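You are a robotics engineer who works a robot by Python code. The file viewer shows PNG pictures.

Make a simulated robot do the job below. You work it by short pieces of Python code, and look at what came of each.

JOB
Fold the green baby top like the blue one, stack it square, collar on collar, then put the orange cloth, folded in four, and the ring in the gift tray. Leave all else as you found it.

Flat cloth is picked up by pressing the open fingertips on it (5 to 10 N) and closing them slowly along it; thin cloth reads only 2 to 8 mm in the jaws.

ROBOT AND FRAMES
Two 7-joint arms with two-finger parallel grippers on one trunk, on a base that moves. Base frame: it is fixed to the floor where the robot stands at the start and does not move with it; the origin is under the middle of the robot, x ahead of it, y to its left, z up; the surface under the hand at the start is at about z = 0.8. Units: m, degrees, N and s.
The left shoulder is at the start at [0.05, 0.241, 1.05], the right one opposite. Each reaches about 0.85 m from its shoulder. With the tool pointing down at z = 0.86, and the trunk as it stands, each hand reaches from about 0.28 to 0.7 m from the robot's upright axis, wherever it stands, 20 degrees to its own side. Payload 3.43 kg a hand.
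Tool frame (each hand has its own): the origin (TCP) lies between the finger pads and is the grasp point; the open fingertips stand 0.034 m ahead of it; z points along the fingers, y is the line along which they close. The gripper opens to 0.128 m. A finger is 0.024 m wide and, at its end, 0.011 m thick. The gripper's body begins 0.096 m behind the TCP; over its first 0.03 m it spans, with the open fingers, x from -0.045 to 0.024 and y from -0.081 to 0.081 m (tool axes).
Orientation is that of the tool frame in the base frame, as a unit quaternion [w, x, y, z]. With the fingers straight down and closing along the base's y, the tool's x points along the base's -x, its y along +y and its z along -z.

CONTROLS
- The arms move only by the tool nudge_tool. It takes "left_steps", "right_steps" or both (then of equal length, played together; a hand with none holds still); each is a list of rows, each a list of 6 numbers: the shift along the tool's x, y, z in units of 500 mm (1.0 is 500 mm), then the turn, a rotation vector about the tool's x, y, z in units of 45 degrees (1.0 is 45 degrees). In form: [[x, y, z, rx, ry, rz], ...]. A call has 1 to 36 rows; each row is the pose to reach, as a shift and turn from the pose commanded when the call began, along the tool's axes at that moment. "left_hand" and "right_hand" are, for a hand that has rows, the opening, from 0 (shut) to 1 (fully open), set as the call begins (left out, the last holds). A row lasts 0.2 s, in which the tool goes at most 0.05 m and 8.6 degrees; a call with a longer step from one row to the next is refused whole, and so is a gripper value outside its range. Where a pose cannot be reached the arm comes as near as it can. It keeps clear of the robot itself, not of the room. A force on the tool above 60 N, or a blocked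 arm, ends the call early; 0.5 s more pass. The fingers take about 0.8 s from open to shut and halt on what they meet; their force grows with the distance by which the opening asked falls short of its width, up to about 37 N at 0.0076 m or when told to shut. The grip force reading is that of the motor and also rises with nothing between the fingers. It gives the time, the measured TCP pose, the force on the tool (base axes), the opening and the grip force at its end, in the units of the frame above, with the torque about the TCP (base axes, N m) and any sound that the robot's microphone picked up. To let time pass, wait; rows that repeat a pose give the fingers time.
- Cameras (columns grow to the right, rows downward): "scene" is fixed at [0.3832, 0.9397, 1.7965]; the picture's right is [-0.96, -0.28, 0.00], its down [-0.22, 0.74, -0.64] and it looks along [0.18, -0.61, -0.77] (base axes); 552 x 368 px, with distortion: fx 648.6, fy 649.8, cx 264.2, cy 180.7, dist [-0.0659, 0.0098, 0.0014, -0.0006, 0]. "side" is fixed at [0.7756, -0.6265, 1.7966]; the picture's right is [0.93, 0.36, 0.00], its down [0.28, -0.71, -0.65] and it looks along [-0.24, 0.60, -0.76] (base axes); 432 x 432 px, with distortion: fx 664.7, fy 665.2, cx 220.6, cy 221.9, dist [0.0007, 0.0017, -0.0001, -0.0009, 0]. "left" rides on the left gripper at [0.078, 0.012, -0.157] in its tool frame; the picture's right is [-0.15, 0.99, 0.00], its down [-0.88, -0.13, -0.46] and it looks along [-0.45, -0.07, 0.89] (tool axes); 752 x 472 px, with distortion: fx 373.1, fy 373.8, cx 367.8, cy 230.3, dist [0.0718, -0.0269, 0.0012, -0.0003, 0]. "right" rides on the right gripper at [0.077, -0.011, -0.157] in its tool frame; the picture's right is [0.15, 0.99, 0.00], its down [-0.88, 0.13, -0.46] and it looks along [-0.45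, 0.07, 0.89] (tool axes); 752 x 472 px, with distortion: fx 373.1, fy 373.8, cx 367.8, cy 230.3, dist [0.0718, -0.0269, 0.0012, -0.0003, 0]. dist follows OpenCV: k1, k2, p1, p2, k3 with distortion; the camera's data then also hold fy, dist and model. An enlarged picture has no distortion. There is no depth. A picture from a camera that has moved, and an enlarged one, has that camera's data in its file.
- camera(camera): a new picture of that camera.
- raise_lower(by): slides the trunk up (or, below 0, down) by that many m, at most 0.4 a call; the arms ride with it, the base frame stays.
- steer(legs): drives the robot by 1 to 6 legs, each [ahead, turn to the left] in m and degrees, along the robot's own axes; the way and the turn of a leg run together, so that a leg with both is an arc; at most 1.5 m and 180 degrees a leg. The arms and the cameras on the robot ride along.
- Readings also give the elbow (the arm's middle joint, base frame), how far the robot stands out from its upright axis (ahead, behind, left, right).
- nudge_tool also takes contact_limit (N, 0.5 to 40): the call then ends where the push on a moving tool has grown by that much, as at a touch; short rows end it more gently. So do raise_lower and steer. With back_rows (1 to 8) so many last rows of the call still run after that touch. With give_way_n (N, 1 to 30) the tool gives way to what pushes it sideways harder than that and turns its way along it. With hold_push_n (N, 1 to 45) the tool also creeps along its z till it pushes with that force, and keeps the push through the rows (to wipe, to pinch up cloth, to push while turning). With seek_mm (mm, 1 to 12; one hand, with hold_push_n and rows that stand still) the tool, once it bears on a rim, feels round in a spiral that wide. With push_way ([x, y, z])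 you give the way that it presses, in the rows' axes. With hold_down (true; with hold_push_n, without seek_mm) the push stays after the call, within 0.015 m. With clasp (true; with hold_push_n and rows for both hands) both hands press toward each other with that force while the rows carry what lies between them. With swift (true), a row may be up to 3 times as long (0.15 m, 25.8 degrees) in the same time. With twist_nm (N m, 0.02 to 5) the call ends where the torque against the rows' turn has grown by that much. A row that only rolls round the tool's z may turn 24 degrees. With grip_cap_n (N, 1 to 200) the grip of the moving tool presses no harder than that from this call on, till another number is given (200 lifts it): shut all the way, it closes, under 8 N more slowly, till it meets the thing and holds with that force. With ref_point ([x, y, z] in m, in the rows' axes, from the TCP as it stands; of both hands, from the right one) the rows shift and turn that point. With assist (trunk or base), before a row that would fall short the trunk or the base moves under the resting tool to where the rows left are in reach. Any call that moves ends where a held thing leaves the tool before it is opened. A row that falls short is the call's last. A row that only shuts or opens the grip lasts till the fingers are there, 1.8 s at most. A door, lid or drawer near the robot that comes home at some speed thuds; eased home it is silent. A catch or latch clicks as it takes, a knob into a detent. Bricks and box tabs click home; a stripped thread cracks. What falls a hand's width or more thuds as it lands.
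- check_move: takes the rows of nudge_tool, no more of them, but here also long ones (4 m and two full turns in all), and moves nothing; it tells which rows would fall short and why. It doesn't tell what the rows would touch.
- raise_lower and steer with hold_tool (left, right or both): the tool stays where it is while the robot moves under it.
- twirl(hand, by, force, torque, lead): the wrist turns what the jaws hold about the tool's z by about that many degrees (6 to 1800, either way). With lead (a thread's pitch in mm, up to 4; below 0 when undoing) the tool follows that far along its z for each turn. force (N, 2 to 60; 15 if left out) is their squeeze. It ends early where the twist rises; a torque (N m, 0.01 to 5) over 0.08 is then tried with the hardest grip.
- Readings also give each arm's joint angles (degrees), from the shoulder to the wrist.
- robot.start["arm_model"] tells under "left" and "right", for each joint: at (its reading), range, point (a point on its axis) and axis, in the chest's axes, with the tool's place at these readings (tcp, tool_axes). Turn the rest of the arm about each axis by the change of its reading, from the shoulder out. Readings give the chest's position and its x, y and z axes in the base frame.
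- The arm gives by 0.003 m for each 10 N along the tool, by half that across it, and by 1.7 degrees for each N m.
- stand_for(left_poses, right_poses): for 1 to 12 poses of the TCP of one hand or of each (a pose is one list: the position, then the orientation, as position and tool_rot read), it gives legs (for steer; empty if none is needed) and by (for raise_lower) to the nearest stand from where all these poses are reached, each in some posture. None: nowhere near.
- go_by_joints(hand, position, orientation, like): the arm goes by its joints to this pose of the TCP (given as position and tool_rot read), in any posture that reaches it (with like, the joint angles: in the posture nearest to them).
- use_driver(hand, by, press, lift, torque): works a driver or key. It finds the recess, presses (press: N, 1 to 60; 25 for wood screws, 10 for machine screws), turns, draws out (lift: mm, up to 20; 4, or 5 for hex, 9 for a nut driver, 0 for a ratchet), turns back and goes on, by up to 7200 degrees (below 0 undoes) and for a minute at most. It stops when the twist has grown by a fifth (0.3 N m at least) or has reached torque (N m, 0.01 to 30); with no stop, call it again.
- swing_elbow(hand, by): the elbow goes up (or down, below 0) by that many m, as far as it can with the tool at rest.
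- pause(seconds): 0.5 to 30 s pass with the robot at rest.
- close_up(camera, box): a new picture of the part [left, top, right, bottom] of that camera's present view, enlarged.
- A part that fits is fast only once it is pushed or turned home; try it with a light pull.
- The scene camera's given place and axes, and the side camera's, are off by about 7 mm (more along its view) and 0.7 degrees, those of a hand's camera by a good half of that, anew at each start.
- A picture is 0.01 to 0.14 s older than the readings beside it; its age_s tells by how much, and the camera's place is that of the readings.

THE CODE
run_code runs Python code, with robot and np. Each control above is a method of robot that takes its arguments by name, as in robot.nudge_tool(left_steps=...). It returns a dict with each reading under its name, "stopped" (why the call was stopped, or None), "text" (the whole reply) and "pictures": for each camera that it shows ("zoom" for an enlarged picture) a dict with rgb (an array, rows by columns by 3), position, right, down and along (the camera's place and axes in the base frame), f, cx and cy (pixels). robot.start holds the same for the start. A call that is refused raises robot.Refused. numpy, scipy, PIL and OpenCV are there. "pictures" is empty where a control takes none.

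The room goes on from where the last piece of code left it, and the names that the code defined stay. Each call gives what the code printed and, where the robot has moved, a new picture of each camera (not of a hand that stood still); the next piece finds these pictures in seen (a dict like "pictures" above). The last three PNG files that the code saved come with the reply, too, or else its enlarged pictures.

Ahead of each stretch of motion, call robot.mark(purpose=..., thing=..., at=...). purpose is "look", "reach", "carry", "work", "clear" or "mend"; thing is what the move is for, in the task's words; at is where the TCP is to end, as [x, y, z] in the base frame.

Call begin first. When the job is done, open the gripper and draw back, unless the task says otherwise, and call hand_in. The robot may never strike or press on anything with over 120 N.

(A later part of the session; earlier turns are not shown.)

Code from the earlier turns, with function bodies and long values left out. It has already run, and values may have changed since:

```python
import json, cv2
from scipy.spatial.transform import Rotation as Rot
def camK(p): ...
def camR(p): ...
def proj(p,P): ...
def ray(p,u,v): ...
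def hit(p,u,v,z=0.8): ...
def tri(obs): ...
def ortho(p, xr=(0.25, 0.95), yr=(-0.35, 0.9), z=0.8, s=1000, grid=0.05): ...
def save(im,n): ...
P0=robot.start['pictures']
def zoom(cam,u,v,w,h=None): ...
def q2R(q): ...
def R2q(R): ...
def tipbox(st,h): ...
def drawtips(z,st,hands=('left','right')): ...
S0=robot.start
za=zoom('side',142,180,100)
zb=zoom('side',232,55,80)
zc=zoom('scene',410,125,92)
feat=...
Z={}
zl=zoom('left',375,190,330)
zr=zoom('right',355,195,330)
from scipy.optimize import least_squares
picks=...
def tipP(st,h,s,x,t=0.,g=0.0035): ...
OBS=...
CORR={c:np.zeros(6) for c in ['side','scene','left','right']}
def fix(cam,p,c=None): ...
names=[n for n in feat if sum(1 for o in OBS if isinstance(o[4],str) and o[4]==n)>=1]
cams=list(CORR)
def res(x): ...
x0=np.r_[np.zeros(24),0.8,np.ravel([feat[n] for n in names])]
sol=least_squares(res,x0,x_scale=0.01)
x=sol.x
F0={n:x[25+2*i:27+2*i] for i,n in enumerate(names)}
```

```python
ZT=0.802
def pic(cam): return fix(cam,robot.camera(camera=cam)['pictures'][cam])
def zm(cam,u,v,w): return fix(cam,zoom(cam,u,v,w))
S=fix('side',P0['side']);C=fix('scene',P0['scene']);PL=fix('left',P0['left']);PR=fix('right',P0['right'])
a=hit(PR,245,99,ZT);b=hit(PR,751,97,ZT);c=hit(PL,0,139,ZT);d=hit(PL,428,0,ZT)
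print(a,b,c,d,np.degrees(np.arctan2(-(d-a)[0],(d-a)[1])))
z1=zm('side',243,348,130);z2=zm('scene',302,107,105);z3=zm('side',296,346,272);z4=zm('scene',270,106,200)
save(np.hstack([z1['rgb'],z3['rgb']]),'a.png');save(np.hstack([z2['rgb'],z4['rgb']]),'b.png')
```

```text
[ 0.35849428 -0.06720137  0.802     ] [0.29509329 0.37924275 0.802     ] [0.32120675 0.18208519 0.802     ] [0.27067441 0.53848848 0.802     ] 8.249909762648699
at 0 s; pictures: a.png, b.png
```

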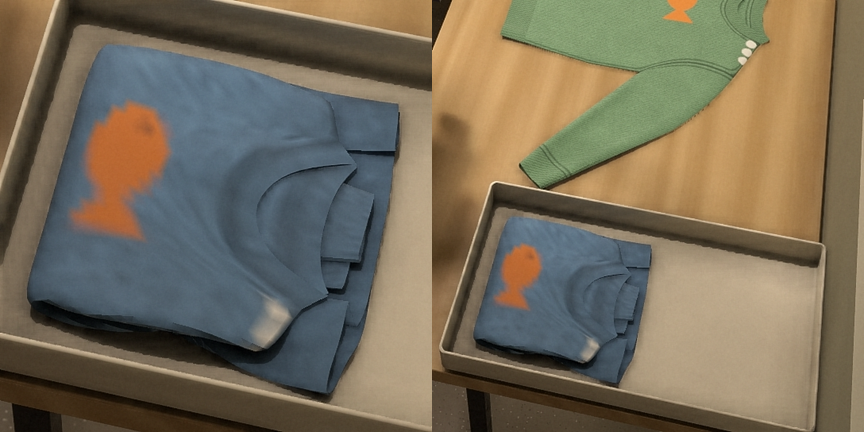

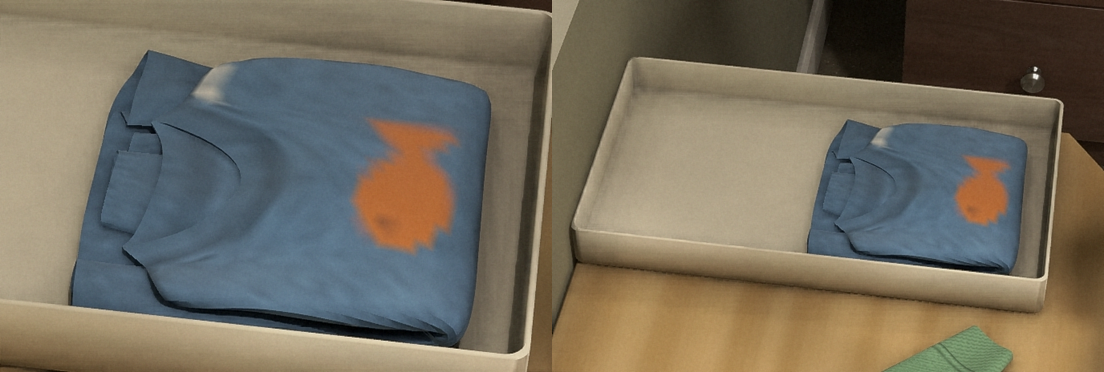

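```python
TH=np.radians(8.2);RT=Rot.from_rotvec([0,0,TH]).as_matrix()
def B(p): # table frame -> base
    return np.asarray(p,float)@RT.T
def T(p): return np.asarray(p,float)@RT
np.set_printoptions(precision=4,suppress=True,linewidth=160)
for n,a,b in [('colL',(357,165),(122,247)),('colR',(327,298),(152,123)),('eye',(147,125),(384,221)),('hemR top',(331,393),(149,50)),('hemL top',(399,104),(76,262)),('cuff',(373,195),(101,222)),('cuff2',(362,262),(116,151)),('tail',(146,241),(367,120)),('btn',(272,318),(210,88))]:
    X,e=tri([(z1,*a),(z2,*b)]);print(n,T(X),e)
for n,a,b in [('nearL',(491-432,182),(1047-552,286)),('farL',(825-432,243),(571-552,228)),('nearR',(440-432,351),(1062-552,101))]:
    X,e=tri([(z3,*a),(z4,*b)]);print('tray',n,T(X),e)
print('farR',T(hit(z4,633-552,57,0.84)),T(hit(z3,815-432,424,0.84)))
for n in F0: print(n,T(np.r_[F0[n],ZT]))
def tortho(p,ar=(0.3,0.87),br=(-0.32,0.95),z=0.805,s=1000,grid=0.05):
    q=dict(p)
    for k in('position','right','down','along'): q[k]=T(p[k])
    return ortho(q,ar,br,z,s,grid)
save(tortho(S),'a.png')
save(np.hstack([tortho(z3,(0.44,0.87),(-0.32,0.0),0.825,2000),tortho(z4,(0.44,0.87),(-0.32,0.0),0.825,2000)]),'b.png')
```

```text
colL [ 0.651  -0.1373  0.8102] [0.0001, 0.0001]
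colR [ 0.649  -0.2146  0.8103] [0.0003, 0.0003]
eye [ 0.5438 -0.1495  0.8283] [0.0004, 0.0004]
hemR top [ 0.6582 -0.2627  0.8091] [0.0016, 0.0016]
hemL top [ 0.6661 -0.1077  0.8281] [0.0005, 0.0005]
cuff [ 0.6618 -0.152   0.8091] [0.0001, 0.0001]
cuff2 [ 0.662  -0.1925  0.8124] [0.0008, 0.0008]
tail [ 0.5572 -0.2126  0.8256] [0.0004, 0.0004]
btn [ 0.6258 -0.2341  0.816 ] [0.0004, 0.0004]
tray nearL [ 0.4798 -0.0702  0.8329] [0.0006, 0.0006]
tray farL [ 0.8454 -0.0714  0.8407] [0.0004, 0.0004]
tray nearR [ 0.4816 -0.2817  0.8345] [0.0001, 0.0001]
farR [ 0.8417 -0.2799  0.84  ] [ 0.8472 -0.2755  0.84  ]
hemL [0.4259 0.4145 0.802 ]
hemR [0.4265 0.176  0.802 ]
pitL [0.613  0.4332 0.802 ]
pitR [0.6123 0.1554 0.802 ]
cuffRin [ 0.4997 -0.0211  0.802 ]
cuffRout [ 0.5309 -0.0481  0.802 ]
cuffLin [0.4992 0.6132 0.802 ]
cuffLout [0.5316 0.6414 0.802 ]
eye [0.6527 0.3171 0.802 ]
colL [0.7671 0.3386 0.802 ]
colR [0.7669 0.2484 0.802 ]
tabC [ 0.3466 -0.1192  0.802 ]
at 0 s; pictures: a.png, b.png
```

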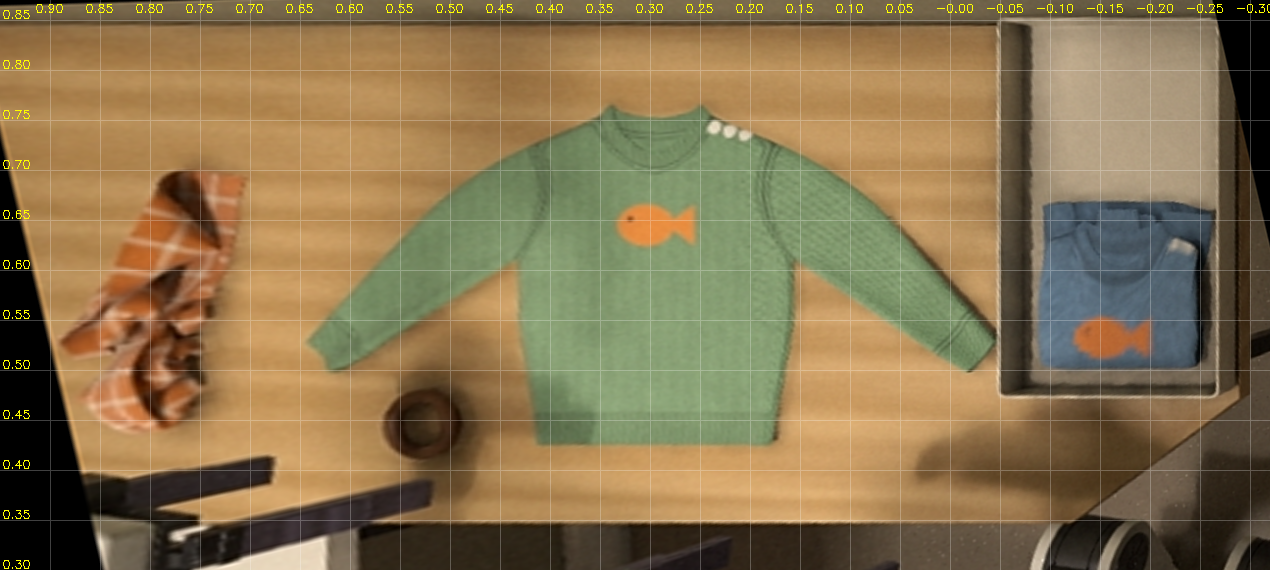

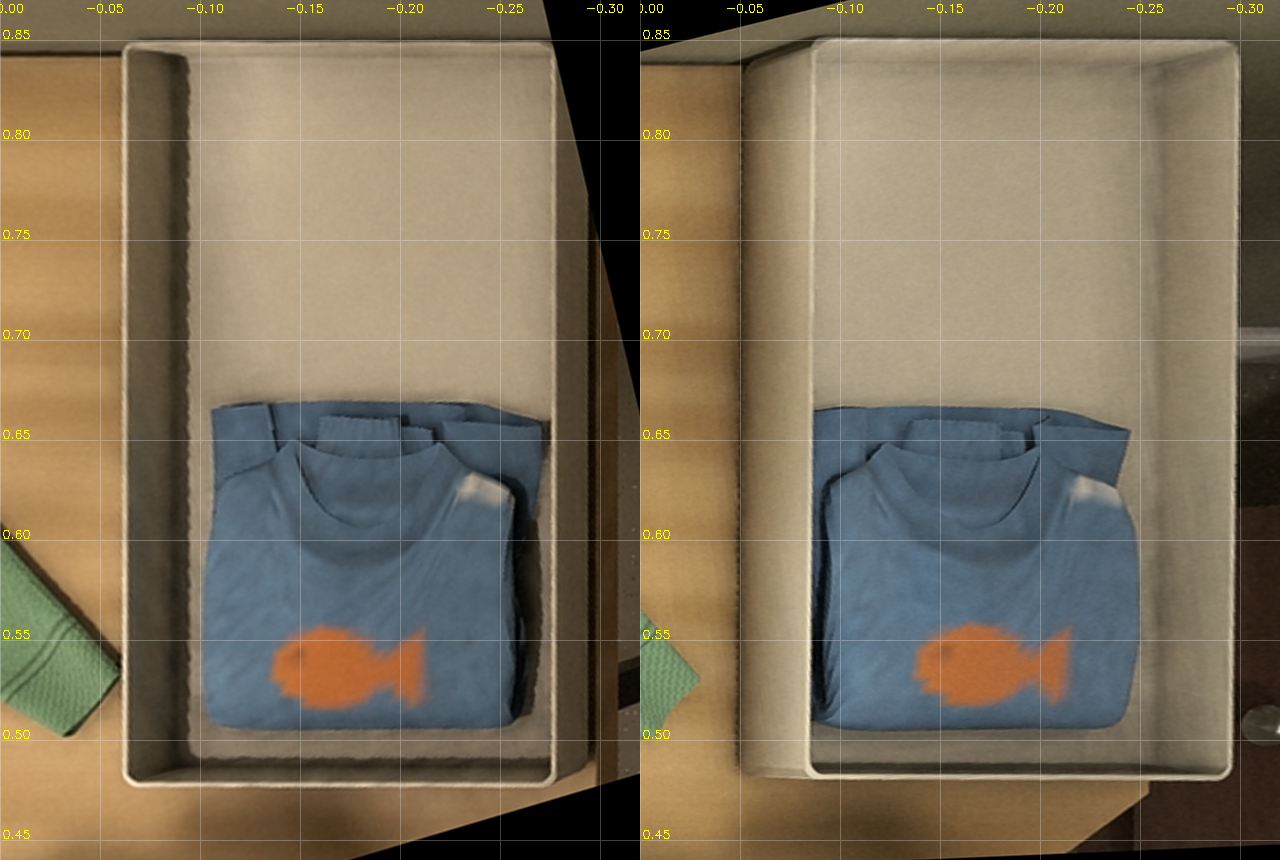

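```python
g=lambda im:(255*(im/255.)**0.6).astype(np.uint8)
save(g(np.vstack([np.hstack([ortho(p,(-0.1,0.45),(-0.35,0.35),z,900) for p in (S,C)]) for z in (0.8,0.45)])),'a.png')
save(g(zm('side',80,280,300)['rgb']),'b.png');save(g(zm('scene',460,250,360)['rgb']),'c.png')
```

```text
at 0 s; pictures: a.png, b.png, c.png
```

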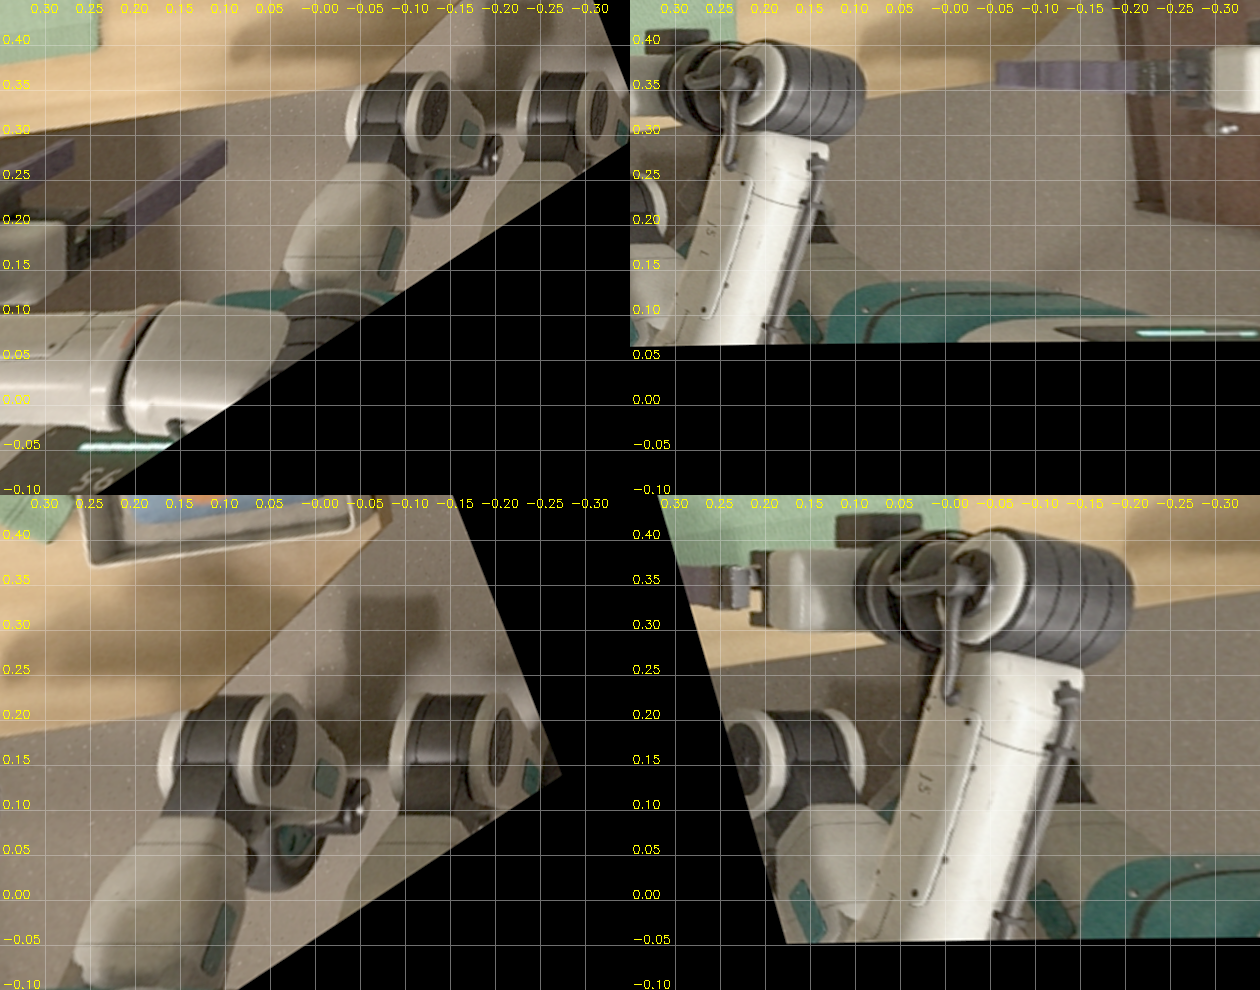

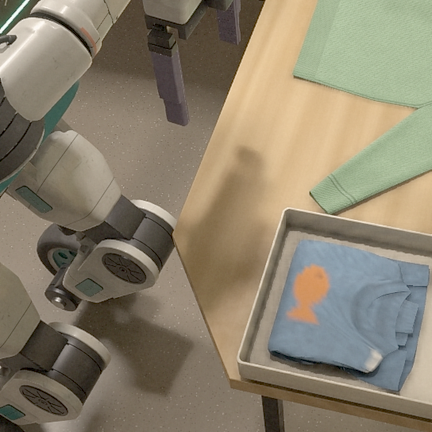

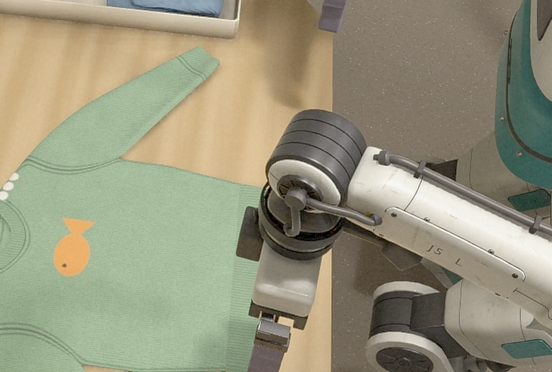

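```python
from scipy.interpolate import PchipInterpolator
R0=np.diag([-1.,1,-1]);TIP=0.034
def Rw(w): # yaw, lean to +a, lean to +b (deg) -> rotation in table frame
    return Rot.from_rotvec(np.radians([w[5],-w[4],0])).as_matrix()@Rot.from_rotvec([0,0,np.radians(w[3])]).as_matrix()@R0
def w2pose(w,F=None):
    R=Rw(w);p=np.array(w[:3],float)-R[:,2]*TIP
    if F is None: return RT@p,RT@R
    Rf=Rot.from_rotvec([0,0,-np.radians(F[2])]).as_matrix()   # test from a future stand F=(a,b,heading)
    hd=np.radians(ST['robot x, y, heading'][2]);Rn=Rot.from_rotvec([0,0,hd]).as_matrix();c=np.r_[ST['chest position'][:2],0]
    return c+Rn@Rf@(p-[F[0],F[1],0]),Rn@Rf@R
def pose2w(p,R):
    R=RT.T@R;p=RT.T@np.array(p)+R[:,2]*TIP;z=R[:,2]
    ax=np.cross([0,0,-1],z);s=np.linalg.norm(ax);rv=ax/s*np.arctan2(s,-z[2]) if s>1e-9 else np.zeros(3)
    Y=Rot.from_rotvec(-rv).as_matrix()@R@R0
    return np.r_[p,np.degrees(np.arctan2(Y[1,0],Y[0,0])),-np.degrees(rv[1]),np.degrees(rv[0])]
ST=dict(S0);CMD={}
def cur(h):
    if h in CMD: return CMD[h]
    return np.array(ST[h+'_position']),q2R(ST[h+'_tool_rot'])
def curw(h): return pose2w(*cur(h))
def meas(h): return pose2w(ST[h+'_position'],q2R(ST[h+'_tool_rot']))
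def torow(h,p,R):
    p0,Rc=cur(h);return list(map(float,np.r_[Rc.T@(p-p0)/0.5,Rot.from_matrix(Rc.T@R).as_rotvec()/np.radians(45)]))
def plan(W,v=0.2,wv=38,ease=True):
    # W: hand -> list of waypoints (same count); returns hand -> list of row waypoints
    A={}
    for h,l in W.items():
        a=np.array([curw(h)]+[np.array(w,float) for w in l])
        a[0,3]+=360*np.round((a[1,3]-a[0,3])/360);A[h]=a
    def seg(a):
        P=[w2pose(w) for w in a]
        return np.array([max(np.linalg.norm(P[i+1][0]-P[i][0])/v,np.degrees(Rot.from_matrix(P[i][1].T@P[i+1][1]).magnitude())/wv) for i in range(len(P)-1)])
    s=np.r_[0,np.cumsum(np.maximum(np.max([seg(a) for a in A.values()],0),1e-3))]
    ss=np.linspace(0,s[-1],160);D={h:PchipInterpolator(s,a)(ss) for h,a in A.items()}
    t=np.r_[0,np.cumsum(np.max([seg(d) for d in D.values()],0)+1e-9)]
    n=max(1,int(np.ceil(t[-1]/0.2+(1.2 if ease else 0))))
    k=np.ones(n)
    if ease and n>=3: k[0]=0.5;k[-1]=0.3
    tt=np.cumsum(k)/k.sum()*t[-1]
    return {h:[PchipInterpolator(s,a)(np.interp(x,t,ss)) for x in tt] for h,a in A.items()}
def report(r):
    o='t=%.1f stop=%s'%(r['clock'],r['stopped'])
    for h in('left','right'):
        o+='\n %s w=%s F=%s open=%.4f g=%.1f j=%s'%(h,np.round(meas(h),3).tolist(),np.round(T(r[h+'_ft_force']),1).tolist(),r[h+'_opening'],r[h+'_gripper_force'],np.round(r[h+'_joint angles']).astype(int).tolist())
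    keys=set(S0.keys())
    ex=[l for l in r['text'].split('\n') if l.split(':')[0] not in keys]
    print(o,'\n ',' | '.join(ex))
def upd(r):
    ST.update({k:v for k,v in r.items() if k!='pictures'});report(r);return r
def play(rows,lo=None,ro=None,hold=0,**kw):
    rows={h:list(l)+[l[-1]]*hold for h,l in rows.items()};n=len(next(iter(rows.values())))
    for i in range(0,n,36):
        a={h+'_steps':[torow(h,*w2pose(w)) for w in l[i:i+36]] for h,l in rows.items()}
        if lo is not None: a['left_hand']=lo/0.128
        if ro is not None: a['right_hand']=ro/0.128
        r=robot.nudge_tool(**a,**kw);ST.update({k:v for k,v in r.items() if k!='pictures'})
        for h,l in rows.items():
            pc=w2pose(l[i:i+36][-1])
            if r['stopped'] or 'hold_push_n' in kw or np.linalg.norm(pc[0]-r[h+'_position'])>0.006: CMD.pop(h,None)
            else: CMD[h]=pc
        if r['stopped']: break
    report(r);return r
def go(L=None,R=None,v=0.2,wv=38,**kw):
    W={h:l for h,l in(('left',L),('right',R)) if l is not None}
    return play(plan(W,v,wv),**kw)
def chk(L=None,R=None,F=None):
    a={h+'_steps':[torow(h,*w2pose(w,F)) for w in l] for h,l in(('left',L),('right',R)) if l is not None}
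    print(robot.check_move(**a)['text'])
def mark(p,thing,w): robot.mark(purpose=p,thing=thing,at=[float(x) for x in w2pose(w)[0]])
print(curw('left'),curw('right'))
F=(0.14,0.15,0);c=0.295;c2=0.2
def sym(pts):
    return [[a,c+d,z,-y,pa,-pb] for a,c,d,z,y,pa,pb in pts],[[a,c-d,z,y,pa,pb] for a,c,d,z,y,pa,pb in pts]
L,R=sym([(0.52,c,0.12,0.96,45,0,0),(0.70,c,0.12,0.87,90,0,0),(0.70,c,0.12,0.805,90,0,0),(0.71,c,0.115,0.95,90,15,0),(0.75,0.24,0.115,1.14,90,40,0),(0.74,c2,0.115,1.05,90,35,0),(0.6,c2,0.115,0.92,90,20,0),(0.49,c2,0.115,0.82,90,5,0)])
chk(L,R,F)
```

```text
[ 0.4281  0.4269  0.9325 -8.2    -0.      0.    ] [ 0.3729 -0.0089  0.9752 -8.4292  0.1465  0.2102]
right hand would fall short: row 2, 3, 4, 5, 6, 7, 8 (row 2: joint 7 at its end (1 is at the shoulder); short by 0.11 m and 26.0 degrees; another posture of the arm reaches the last pose; with assist the robot looks for a place from which the rows are in reach)
at 0 s; pictures: scene, side
```

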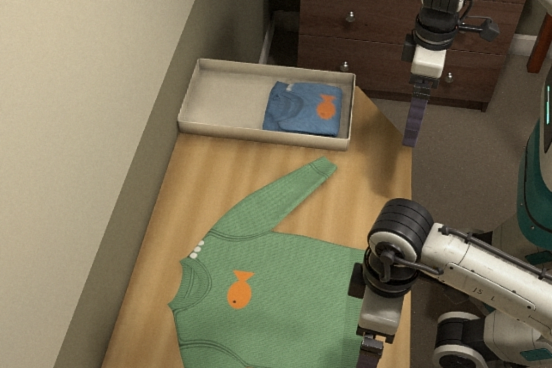

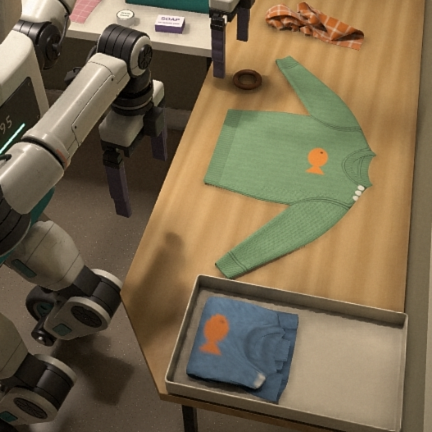

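```python
AM=S0['arm_model']
def fk(h,q,pts=False):
    m=AM[h];R=np.eye(3);t=np.zeros(3);P=[]
    for i in range(7):
        ax=np.array(m['axis'][i]);ax=ax/np.linalg.norm(ax);p=np.array(m['point'][i]);P.append(R@p+t)
        Ri=Rot.from_rotvec(ax*np.radians(q[i]-m['at'][i])).as_matrix()
        t=R@(p-Ri@p)+t;R=R@Ri
    o=(R@np.array(m['tcp'])+t,R@np.array(m['tool_axes']).T)
    return o+(np.array(P),) if pts else o
def ik(h,p,R,q0,ez=None):
    rg=np.array(AM[h]['range'])
    def f(q):
        pp,RR,P=fk(h,q,True)
        return np.r_[(pp-p)*100,Rot.from_matrix(RR.T@R).as_rotvec()*20,(q-q0)*2e-4,0 if ez is None else (P[3,2]-ez)*3]
    s=least_squares(f,np.clip(q0,rg[:,0]+1,rg[:,1]-1),bounds=(rg[:,0],rg[:,1]));return s.x,np.linalg.norm(s.fun[:6])/100
def ikw(h,w,F,q0,ez=None,zc=1.05):
    R=Rw(w);p=np.array(w[:3],float)-R[:,2]*TIP;Rf=Rot.from_rotvec([0,0,-np.radians(F[2])]).as_matrix()
    return ik(h,Rf@(p-[F[0],F[1],zc]),Rf@R,np.array(q0,float),ez)
qR=np.array(AM['right']['at']);qL=np.array(AM['left']['at'])
for ez in (0.14,0.05,-0.05):
  for q0 in (qR,[60,70,-30,90,100,-95,0]):
    q=np.array(q0,float);print('ez',ez)
    for w in [[0.54,0.08,0.97,60,0,0],R[2],R[4],R[7],[0.64,-0.24,0.84,90,0,0],[0.76,0.06,0.81,0,0,0]]:
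        q,e=ikw('right',w,F,q,ez);print('  ',q.round(),round(e,4),fk('right',q,True)[2][3].round(2))
```

```text
ez 0.14
   [ 119.   24.  -90.   97.  -62.   98. -165.] 0.0 [ 0.3  -0.35  0.14]
   [ 109.    5. -114.   87.  -90.   65. -172.] 0.0971 [ 0.35 -0.25  0.09]
   [ 152.    8. -125.   95.  -90.   55. -172.] 0.0839 [ 0.21 -0.27  0.27]
   [  97.   27.  -89.  123.  -88.   91. -172.] 0.0072 [ 0.33 -0.36  0.04]
   [ 134.   47. -147.  123. -111.   65. -172.] 0.157 [ 0.22 -0.46  0.14]
   [ 109.   -5. -147.   38.  -30.   76. -156.] 0.0001 [ 0.35 -0.2   0.08]
ez 0.14
   [119.  24. -90.  97. 118. -98.  15.] 0.0 [ 0.3  -0.35  0.14]
   [ 114.  -16. -147.   47.  155.  -71.  -53.] 0.0001 [ 0.32 -0.14  0.11]
   [ 116.    6.  -69.   66.   69. -101.  -35.] 0.0 [ 0.33 -0.26  0.14]
   [ 120.   23. -112.  122.  105.  -69.    2.] 0.0 [ 0.31 -0.35  0.14]
   [ 133.   48. -147.   85.  121.  -73.  -72.] 0.0 [ 0.22 -0.46  0.14]
   [ 109.   -5. -147.   38.  150.  -76.   24.] 0.0001 [ 0.35 -0.2   0.08]
ez 0.05
   [ 100.   21.  -67.   97.  -76.  115. -159.] 0.0 [ 0.34 -0.33  0.06]
   [ 109.    5. -114.   87.  -90.   65. -172.] 0.0971 [ 0.35 -0.25  0.09]
   [ 152.    8. -125.   95.  -90.   55. -172.] 0.0839 [ 0.21 -0.27  0.27]
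   [  94.   26.  -86.  123.  -90.   94. -172.] 0.0071 [ 0.34 -0.36  0.02]
   [ 134.   47. -147.  123. -111.   65. -172.] 0.157 [ 0.22 -0.46  0.14]
   [ 101.    2. -114.   38.  -64.   85. -148.] 0.0 [ 0.36 -0.23  0.05]
ez 0.05
   [ 100.   21.  -67.   97.  104. -115.   21.] 0.0 [ 0.34 -0.33  0.06]
   [ 100.   -6. -108.   47.  110.  -84.  -40.] 0.0 [ 0.35 -0.19  0.05]
   [ 102.   -3.  -42.   66.   39. -115.  -46.] 0.0 [ 0.35 -0.21  0.08]
   [100.  27. -92. 122.  94. -88.   5.] 0.0 [ 0.33 -0.37  0.05]
   [ 108.   59. -105.   85.   99.  -91.  -65.] 0.0 [ 0.22 -0.5   0.05]
   [ 101.    2. -114.   37.  116.  -85.   32.] 0.0 [ 0.36 -0.23  0.05]
ez -0.05
   [ 100.   21.  -67.   97.  -76.  115. -159.] 0.0002 [ 0.34 -0.33  0.06]
   [ 109.    5. -114.   87.  -90.   65. -172.] 0.0971 [ 0.35 -0.25  0.09]
   [ 152.    8. -125.   95.  -90.   55. -172.] 0.0839 [ 0.21 -0.27  0.27]
   [  92.   26.  -84.  123.  -91.   96. -172.] 0.0071 [ 0.34 -0.36  0.01]
   [ 134.   48. -147.  123. -111.   65. -172.] 0.157 [ 0.22 -0.46  0.14]
   [  78.   -4.  -37.   38. -142.  108. -154.] 0.0 [ 0.35 -0.21 -0.05]
ez -0.05
   [ 100.   21.  -67.   97.  104. -115.   21.] 0.0002 [ 0.34 -0.33  0.06]
   [  78.   -9.  -56.   47.   56. -107.  -43.] 0.0 [ 0.35 -0.18 -0.05]
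   [ 102.   -3.  -42.   66.   39. -115.  -46.] 0.0002 [ 0.35 -0.21  0.08]
   [  79.   24.  -71.  122.   83. -108.    4.] 0.0 [ 0.34 -0.35 -0.05]
   [  71.   54.  -50.   85.   76. -112.  -66.] 0.0 [ 0.24 -0.48 -0.05]
   [  78.   -4.  -36.   37.   37. -108.   26.] 0.0 [ 0.35 -0.21 -0.05]
at 0 s; pictures: none, as the robot has not moved
```

```python
w=[0.55,0.07,0.98,75,0,0]
q,e=ikw('right',w,F,[119,24,-90,97,118,-98,15],0.12);print(q.round(),e)
p,Rr=w2pose(w,F)
robot.mark(purpose='reach',thing='green baby top',at=[float(x) for x in p])
try:
    r=upd(robot.go_by_joints(hand='right',position=[float(x) for x in p],orientation=R2q(Rr),like=[float(x) for x in q]))
except robot.Refused as ex: print('refused',ex)
```

```text
[ 114.   25.  -84.   95.  114. -104.   -1.] 2.6565936793863333e-08
t=5.6 stop=None
 left w=[0.428, 0.427, 0.932, -8.2, -0.0, 0.0] F=[0.8, 2.4, -2.8] open=0.1280 g=0.0 j=[1, 111, 9, 100, 112, -96, 12]
 right w=[0.394, -0.137, 0.98, 67.007, -0.044, -0.156] F=[0.0, 0.7, 1.5] open=0.1280 g=0.0 j=[112, 24, -81, 95, 112, -106, 0]
at 6 s; pictures: scene, right, side
```

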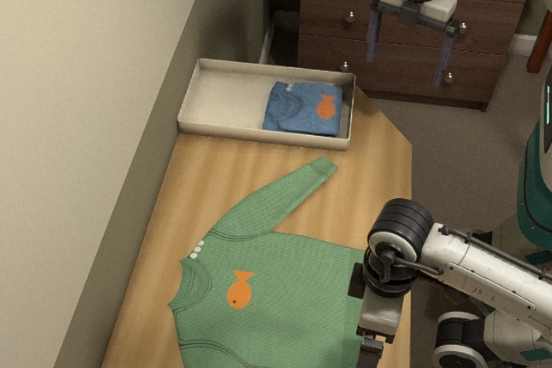

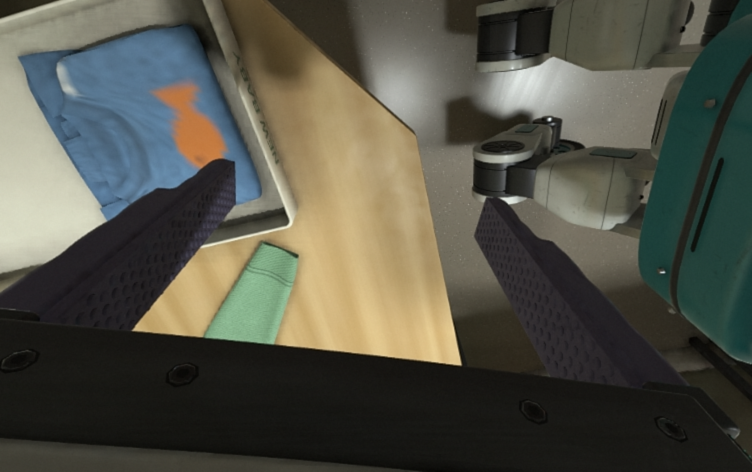

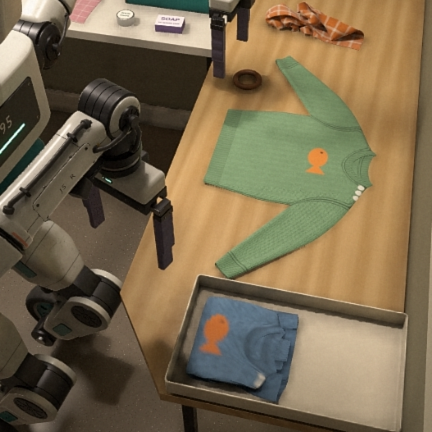

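```python
p=fix('right',seen['right'])
for z in (0.85,0.8,0.75,0.7): print(z,hit(p,640,260,z),hit(p,690,70,z))
print('knee',hit(p,472,175,0.4),hit(p,476,40,0.4))
print('tabC',T(hit(p,416,133,ZT)),'cuff',T(hit(p,299,255,0.806)))
chk(L,R,F)
L2,R2=sym([(0.52,0.2,0.12,0.92,90,0,0),(0.5,0.2,0.07,0.81,90,0,15),(0.6,0.2,0.07,0.93,90,0,15),(0.73,0.2,0.07,0.83,90,0,15),(0.70,0.1,0.07,1.02,90,15,15),(0.55,-0.176,0.07,1.0,90,15,15),(0.63,-0.176,0.07,0.84,90,10,15)])
chk(L2,R2,F)
chk([[0.6,0.35,0.9,0,0,0],[0.74,0.31,0.81,0,0,0],[0.74,0.27,0.86,0,0,0],[0.74,0.23,0.82,0,0,0]],[[0.5,0.1,0.95,0,0,0],[0.49,0.32,0.81,0,0,0],[0.49,0.28,0.86,0,0,0],[0.49,0.22,0.82,0,0,0]],F)
chk([[0.5,0.3,0.95,0,0,0],[0.49,0.08,0.81,0,0,0],[0.49,0.12,0.86,0,0,0],[0.49,0.18,0.82,0,0,0]],[[0.6,0.05,0.9,0,0,0],[0.74,0.09,0.81,0,0,0],[0.74,0.13,0.86,0,0,0],[0.74,0.17,0.82,0,0,0]],F)
```

```text
0.85 [0.1584 0.065  0.85  ] [ 0.158 -0.104  0.85 ]
0.8 [0.121  0.0997 0.8   ] [ 0.1206 -0.0959  0.8   ]
0.75 [0.0837 0.1343 0.75  ] [ 0.0831 -0.0878  0.75  ]
0.7 [0.0463 0.169  0.7   ] [ 0.0457 -0.0797  0.7   ]
knee [0.2076 0.1249 0.4   ] [ 0.2065 -0.1292  0.4   ]
tabC [ 0.3468 -0.1211  0.802 ] cuff [ 0.5007 -0.0218  0.806 ]
every row is in reach
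left hand would fall short: row 4, 5, 6, 7 (row 4: joint 1, 2 at its end (1 is at the shoulder); short by 0.084 m and 0.0 degrees; no clear posture reaches the last pose from here; it does with the tool turned by [-11.0, -11.0, 1.0] degrees about the base axes; with assist the robot looks for a place from which the rows are in reach)
left hand would fall short: row 2, 3, 4 (row 2: joint 1, 2 at its end (1 is at the shoulder); short by 0.103 m and 0.0 degrees; another posture of the arm reaches the last pose; with assist the robot looks for a place from which the rows are in reach)
left hand would fall short: row 2, 3, 4 (row 2: joint 1, 2 at its end (1 is at the shoulder); short by 0.203 m and 0.0 degrees; another posture of the arm reaches the last pose; with assist the robot looks for a place from which the rows are in reach)
at 6 s; pictures: scene, side
```

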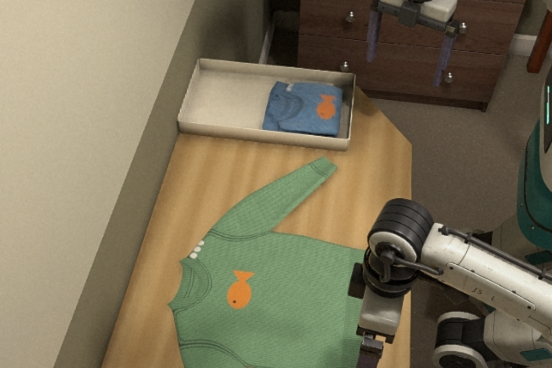

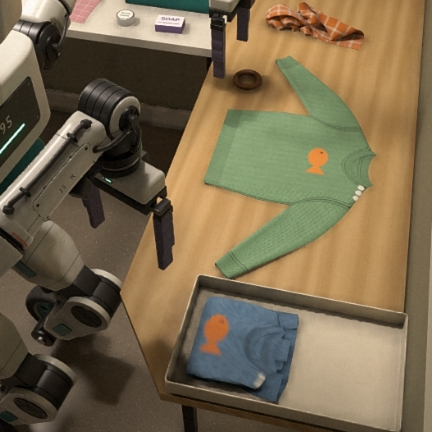

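```python
w=[0.54,0.36,0.98,-75,0,0]
q,e=ikw('left',w,F,[110,40,-90,97,112,-98,0],0.10);print(q.round(),e)
q0=np.array(ST['left_joint angles'])
for s in np.linspace(0,1,6):
    a=fk('left',q0+(q-q0)*s,True);print(a[0]+[0,0,1.05],a[2][3]+[0,0,1.05])
p,Rr=w2pose(w,F)
robot.mark(purpose='reach',thing='green baby top',at=[float(x) for x in p])
try:
    r=upd(robot.go_by_joints(hand='left',position=[float(x) for x in p],orientation=R2q(Rr),like=[float(x) for x in q]))
except robot.Refused as ex: print('refused',ex)
chk(L,R,F);chk(L2,R2,F)
chk([[0.6,0.35,0.9,0,0,0],[0.74,0.31,0.81,0,0,0],[0.74,0.27,0.86,0,0,0],[0.74,0.23,0.82,0,0,0]],[[0.5,0.1,0.95,0,0,0],[0.49,0.32,0.81,0,0,0],[0.49,0.28,0.86,0,0,0],[0.49,0.22,0.82,0,0,0]],F)
chk([[0.5,0.3,0.95,0,0,0],[0.49,0.08,0.81,0,0,0],[0.49,0.12,0.86,0,0,0],[0.49,0.18,0.82,0,0,0]],[[0.6,0.05,0.9,0,0,0],[0.74,0.09,0.81,0,0,0],[0.74,0.13,0.86,0,0,0],[0.74,0.17,0.82,0,0,0]],F)
```

```text
[ 116.   47.  -85.  105.  114. -108.  -12.] 1.9922027802200684e-08
[0.3631 0.4832 0.9661] [0.0682 0.5296 1.1639]
[0.3515 0.4665 0.9343] [0.0519 0.5485 1.0947]
[0.3716 0.403  0.9187] [0.0878 0.5493 1.0386]
[0.3958 0.3206 0.935 ] [0.1559 0.5321 1.0253]
[0.4043 0.2489 0.9714] [0.2224 0.499  1.0662]
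[0.4   0.21  1.014] [0.254 0.453 1.15 ]
t=9.9 stop=None
 left w=[0.426, 0.152, 0.981, -83.246, 0.164, 0.16] F=[-1.3, 3.0, -2.2] open=0.1280 g=0.1 j=[116, 47, -85, 105, 114, -108, -12]
 right w=[0.394, -0.137, 0.98, 67.007, 0.156, -0.044] F=[-1.8, 2.0, 0.2] open=0.1280 g=0.0 j=[112, 24, -81, 95, 112, -106, 0] 
  
every row is in reach
left hand would fall short: row 6, 7 (row 6: the arm would meet the robot's body; short by 0.044 m and 0.0 degrees; no clear posture reaches the last pose from here; it does with the tool turned by [-11.0, -11.0, 1.0] degrees about the base axes; with assist the robot looks for a place from which the rows are in reach)
every row is in reach
every row is in reach
at 10 s; pictures: scene, left, side
```

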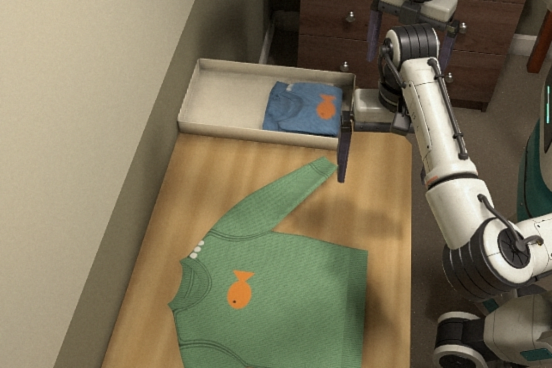

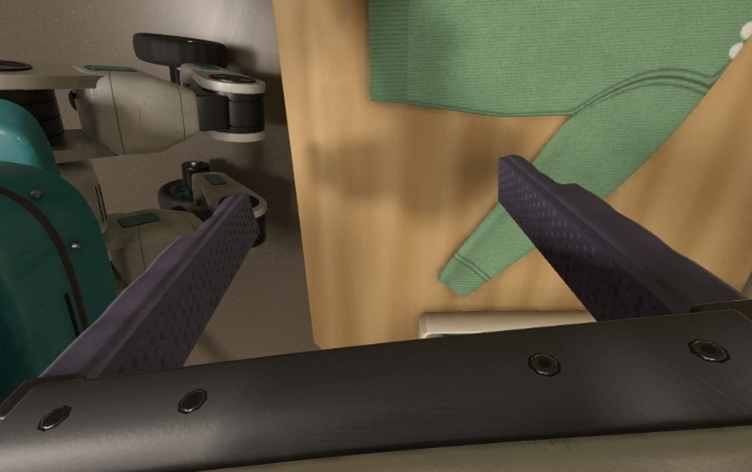

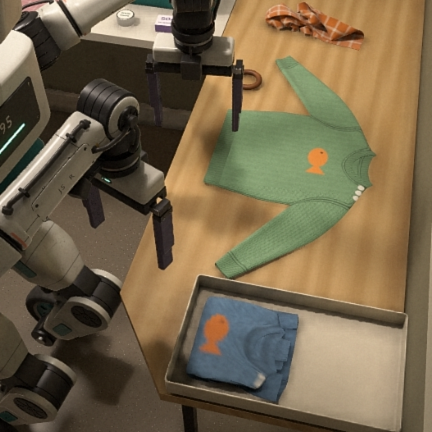

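```python
def simlegs(legs,s):
    x,y,h=s
    for d,t in legs:
        t=np.radians(t);h0=np.radians(h);ch=d*np.sinc(t/2/np.pi)
        x+=ch*np.cos(h0+t/2);y+=ch*np.sin(h0+t/2);h+=np.degrees(t)
    return np.array([x,y,h])
so=least_squares(lambda v:(simlegs([[0.03,v[0]],[v[1],0],[0.04,8.2-v[0]]],(0,0,-8.2))-[0.14,0.15,0])[:2],[60,0.14])
legs=[[0.03,float(so.x[0])],[float(so.x[1]),0],[0.04,float(8.2-so.x[0])]];print(legs)
mark('reach','green baby top',[0.54,0.36,0.98,-75,0,0])
r=upd(robot.steer(legs=legs));CMD.clear()
print(r['robot x, y, heading'],T(r['chest position']),r['chest axes'])
```

```text
[[0.03, 64.5164520508028], [0.14454810372727497, 0], [0.04, -56.316452050802795]]
t=16.8 stop=None
 left w=[0.546, 0.355, 0.98, -76.184, 0.247, -0.069] F=[0.2, 1.2, -0.2] open=0.1280 g=0.1 j=[115, 47, -84, 105, 114, -108, -12]
 right w=[0.55, 0.065, 0.98, 73.935, 0.158, -0.034] F=[-0.8, -0.7, 0.1] open=0.1280 g=0.1 j=[112, 24, -81, 95, 112, -106, 0] 
  
[0.121, 0.1723, 7.0] [0.1418 0.1522 1.0504] [[0.9925, 0.122, 0.0], [-0.122, 0.9925, -0.0003], [0.0, 0.0003, 1.0]]
at 17 s; pictures: scene, right, left, side
```

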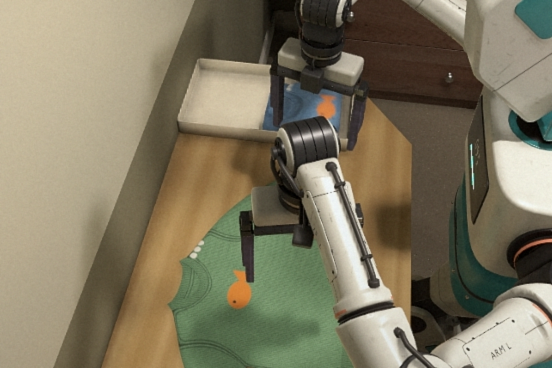

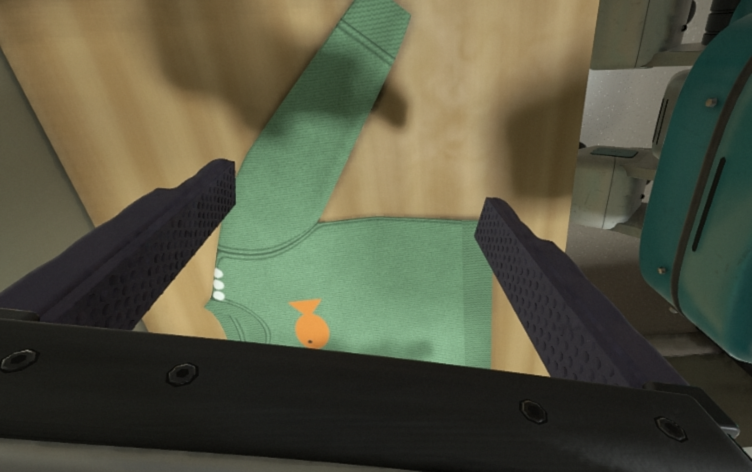

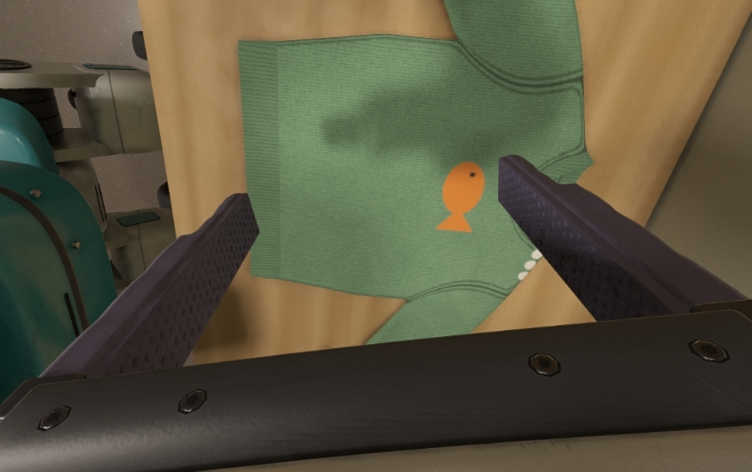

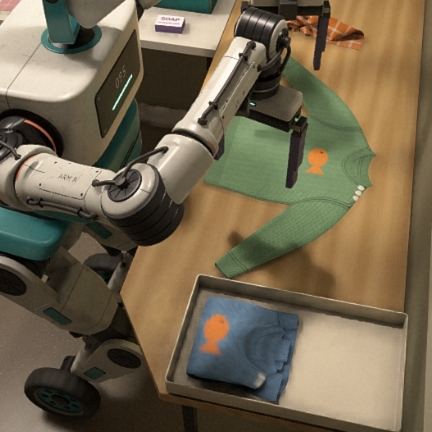

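```python
pl=fix('left',seen['left']);pr=fix('right',seen['right'])
print(T(hit(pl,239,41,0.806)),T(hit(pl,252,276,0.806)),T(hit(pl,472.5,174.5,0.806)),T(hit(pl,594,162,0.806)))
print(T(hit(pr,319,223,0.806)),T(hit(pr,310.5,341.5,0.806)),T(hit(pr,410,15,0.806)))
save(np.hstack([tortho(pl,(0.4,0.85),(0.1,0.5),0.806,1500),tortho(pr,(0.4,0.85),(-0.05,0.35),0.806,1500)]),'a.png')
```

```text
[0.4279 0.4156 0.806 ] [0.4274 0.1741 0.806 ] [0.6542 0.3187 0.806 ] [0.769  0.3417 0.806 ]
[0.6122 0.1559 0.806 ] [0.6543 0.3192 0.806 ] [ 0.5002 -0.0225  0.806 ]
at 17 s; pictures: a.png
```

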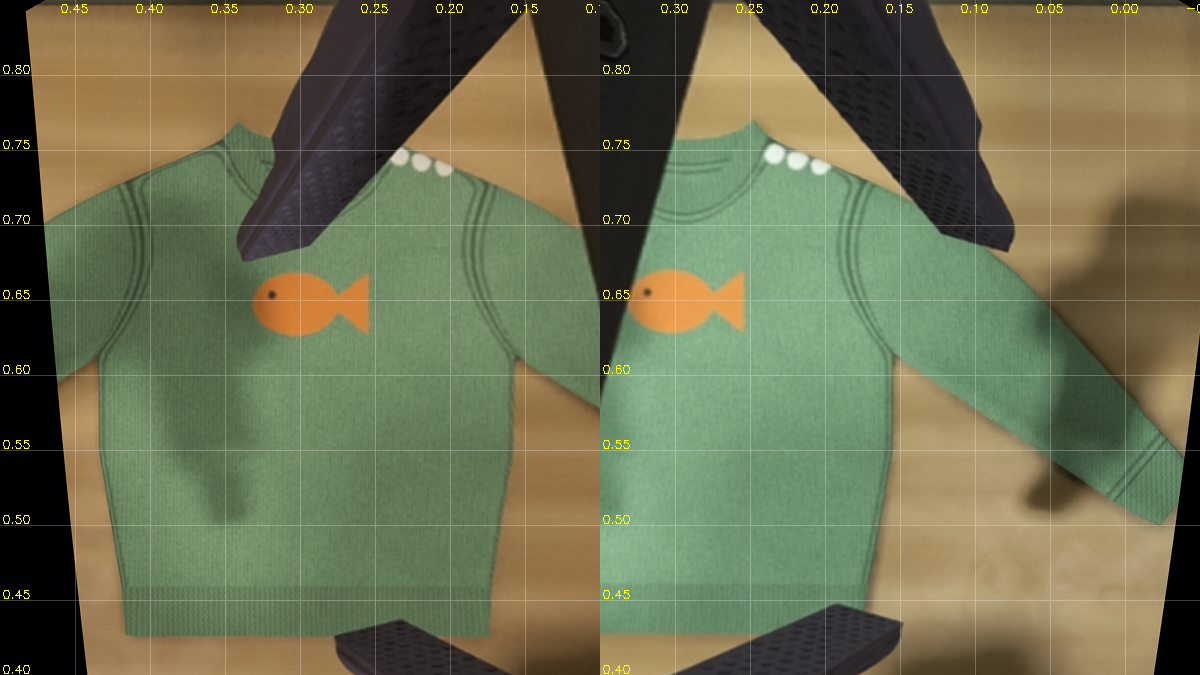

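```python
c=0.295
L,R=sym([(0.66,c,0.125,0.90,88,0,0),(0.698,c,0.12,0.835,90,0,0),(0.698,c,0.12,0.812,90,0,0)])
mark('reach','green baby top',L[-1])
r=go(L,R,lo=0.04,ro=0.04,v=0.2)
def press(hs,n=7,rows=5,**kw):
    a={h+'_steps':[[0.]*6]*rows for h in hs}
    r=robot.nudge_tool(**a,hold_push_n=n,**kw)
    for h in hs: CMD.pop(h,None)
    return upd(r)
r=press(['left','right'],7,6)
```

```text
t=19.0 stop=None
 left w=[0.698, 0.415, 0.812, -89.763, -0.15, 0.173] F=[0.3, 1.9, -2.1] open=0.0398 g=0.1 j=[97, 41, -95, 77, 95, -91, -53]
 right w=[0.698, 0.176, 0.812, 90.075, -0.011, -0.162] F=[0.3, 0.9, 1.8] open=0.0403 g=0.1 j=[95, -6, -94, 46, 96, -91, -39] 
  left joints allow a turn about the tool's z of: [110.0, -220.0] | right joints allow a turn about the tool's z of: [210.0, -130.0]
t=20.5 stop=None
 left w=[0.698, 0.414, 0.802, -89.763, -0.075, 0.086] F=[-1.7, 2.3, 8.3] open=0.0398 g=0.1 j=[96, 41, -95, 77, 94, -90, -53]
 right w=[0.697, 0.175, 0.804, 89.989, 0.063, -0.248] F=[0.3, 0.6, 1.3] open=0.0403 g=0.1 j=[94, -6, -94, 46, 96, -90, -39] 
  left_mean force: [-0.89, 1.53, 3.14] | right_mean force: [0.17, 0.66, 1.48] | left joints allow a turn about the tool's z of: [110.0, -220.0] | right joints allow a turn about the tool's z of: [210.0, -130.0]
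at 21 s; pictures: scene, right, left, side
```

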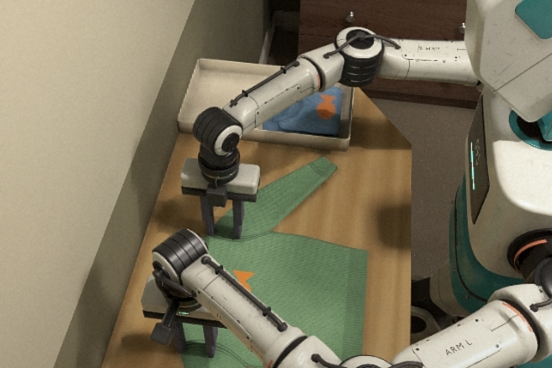

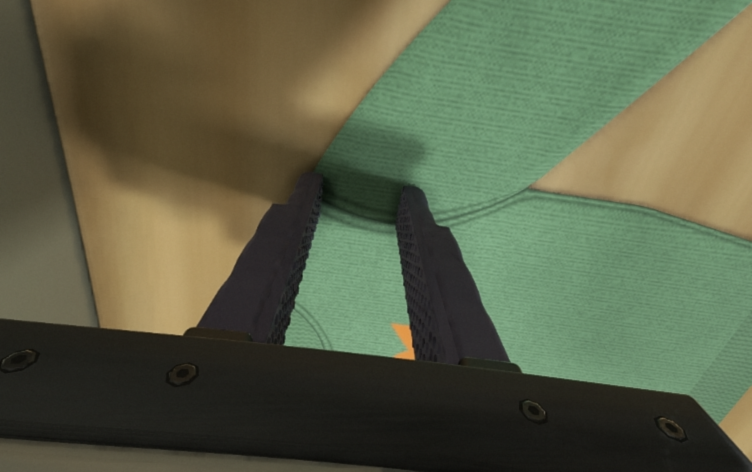

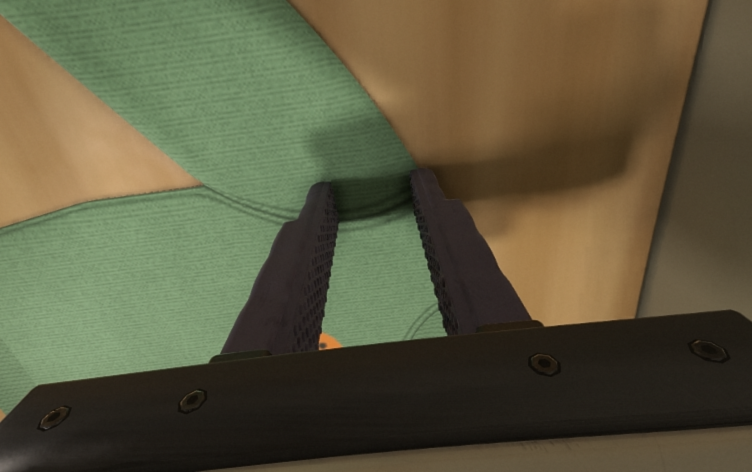

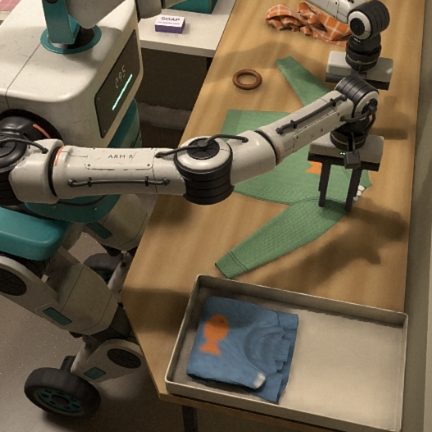

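```python
r=press(['right'],7,4)
r=press(['left','right'],7,7,left_hand=0,right_hand=0,grip_cap_n=30)
save(np.hstack([zm('left',375,190,250)['rgb'],zm('right',360,190,250)['rgb']]),'a.png')
```

```text
t=21.5 stop=None
 left w=[0.698, 0.414, 0.802, -89.763, -0.075, 0.086] F=[-1.2, 2.2, 8.0] open=0.0398 g=0.0 j=[96, 41, -95, 77, 94, -90, -53]
 right w=[0.697, 0.175, 0.803, 89.989, 0.075, -0.087] F=[2.5, 1.9, 6.1] open=0.0401 g=0.1 j=[94, -6, -94, 47, 96, -90, -39] 
  left_mean force: [-1.77, 1.94, 8.02] | right_mean force: [1.71, 1.83, 3.88] | right joints allow a turn about the tool's z of: [210.0, -130.0]
t=24.3 stop=None
 left w=[0.697, 0.414, 0.802, -90.173, 0.3, -0.347] F=[-0.4, 1.2, 7.0] open=0.0034 g=37.1 j=[95, 42, -95, 77, 94, -89, -54]
 right w=[0.697, 0.175, 0.803, 89.913, -0.162, 0.012] F=[-1.6, 0.2, 6.5] open=0.0036 g=32.8 j=[94, -6, -94, 46, 96, -90, -39] 
  left_mean force: [-0.8, 1.07, 6.72] | right_mean force: [-1.12, 1.13, 6.82] | left joints allow a turn about the tool's z of: [110.0, -220.0] | right joints allow a turn about the tool's z of: [210.0, -130.0]
at 24 s; pictures: scene, right, left, side, a.png
```

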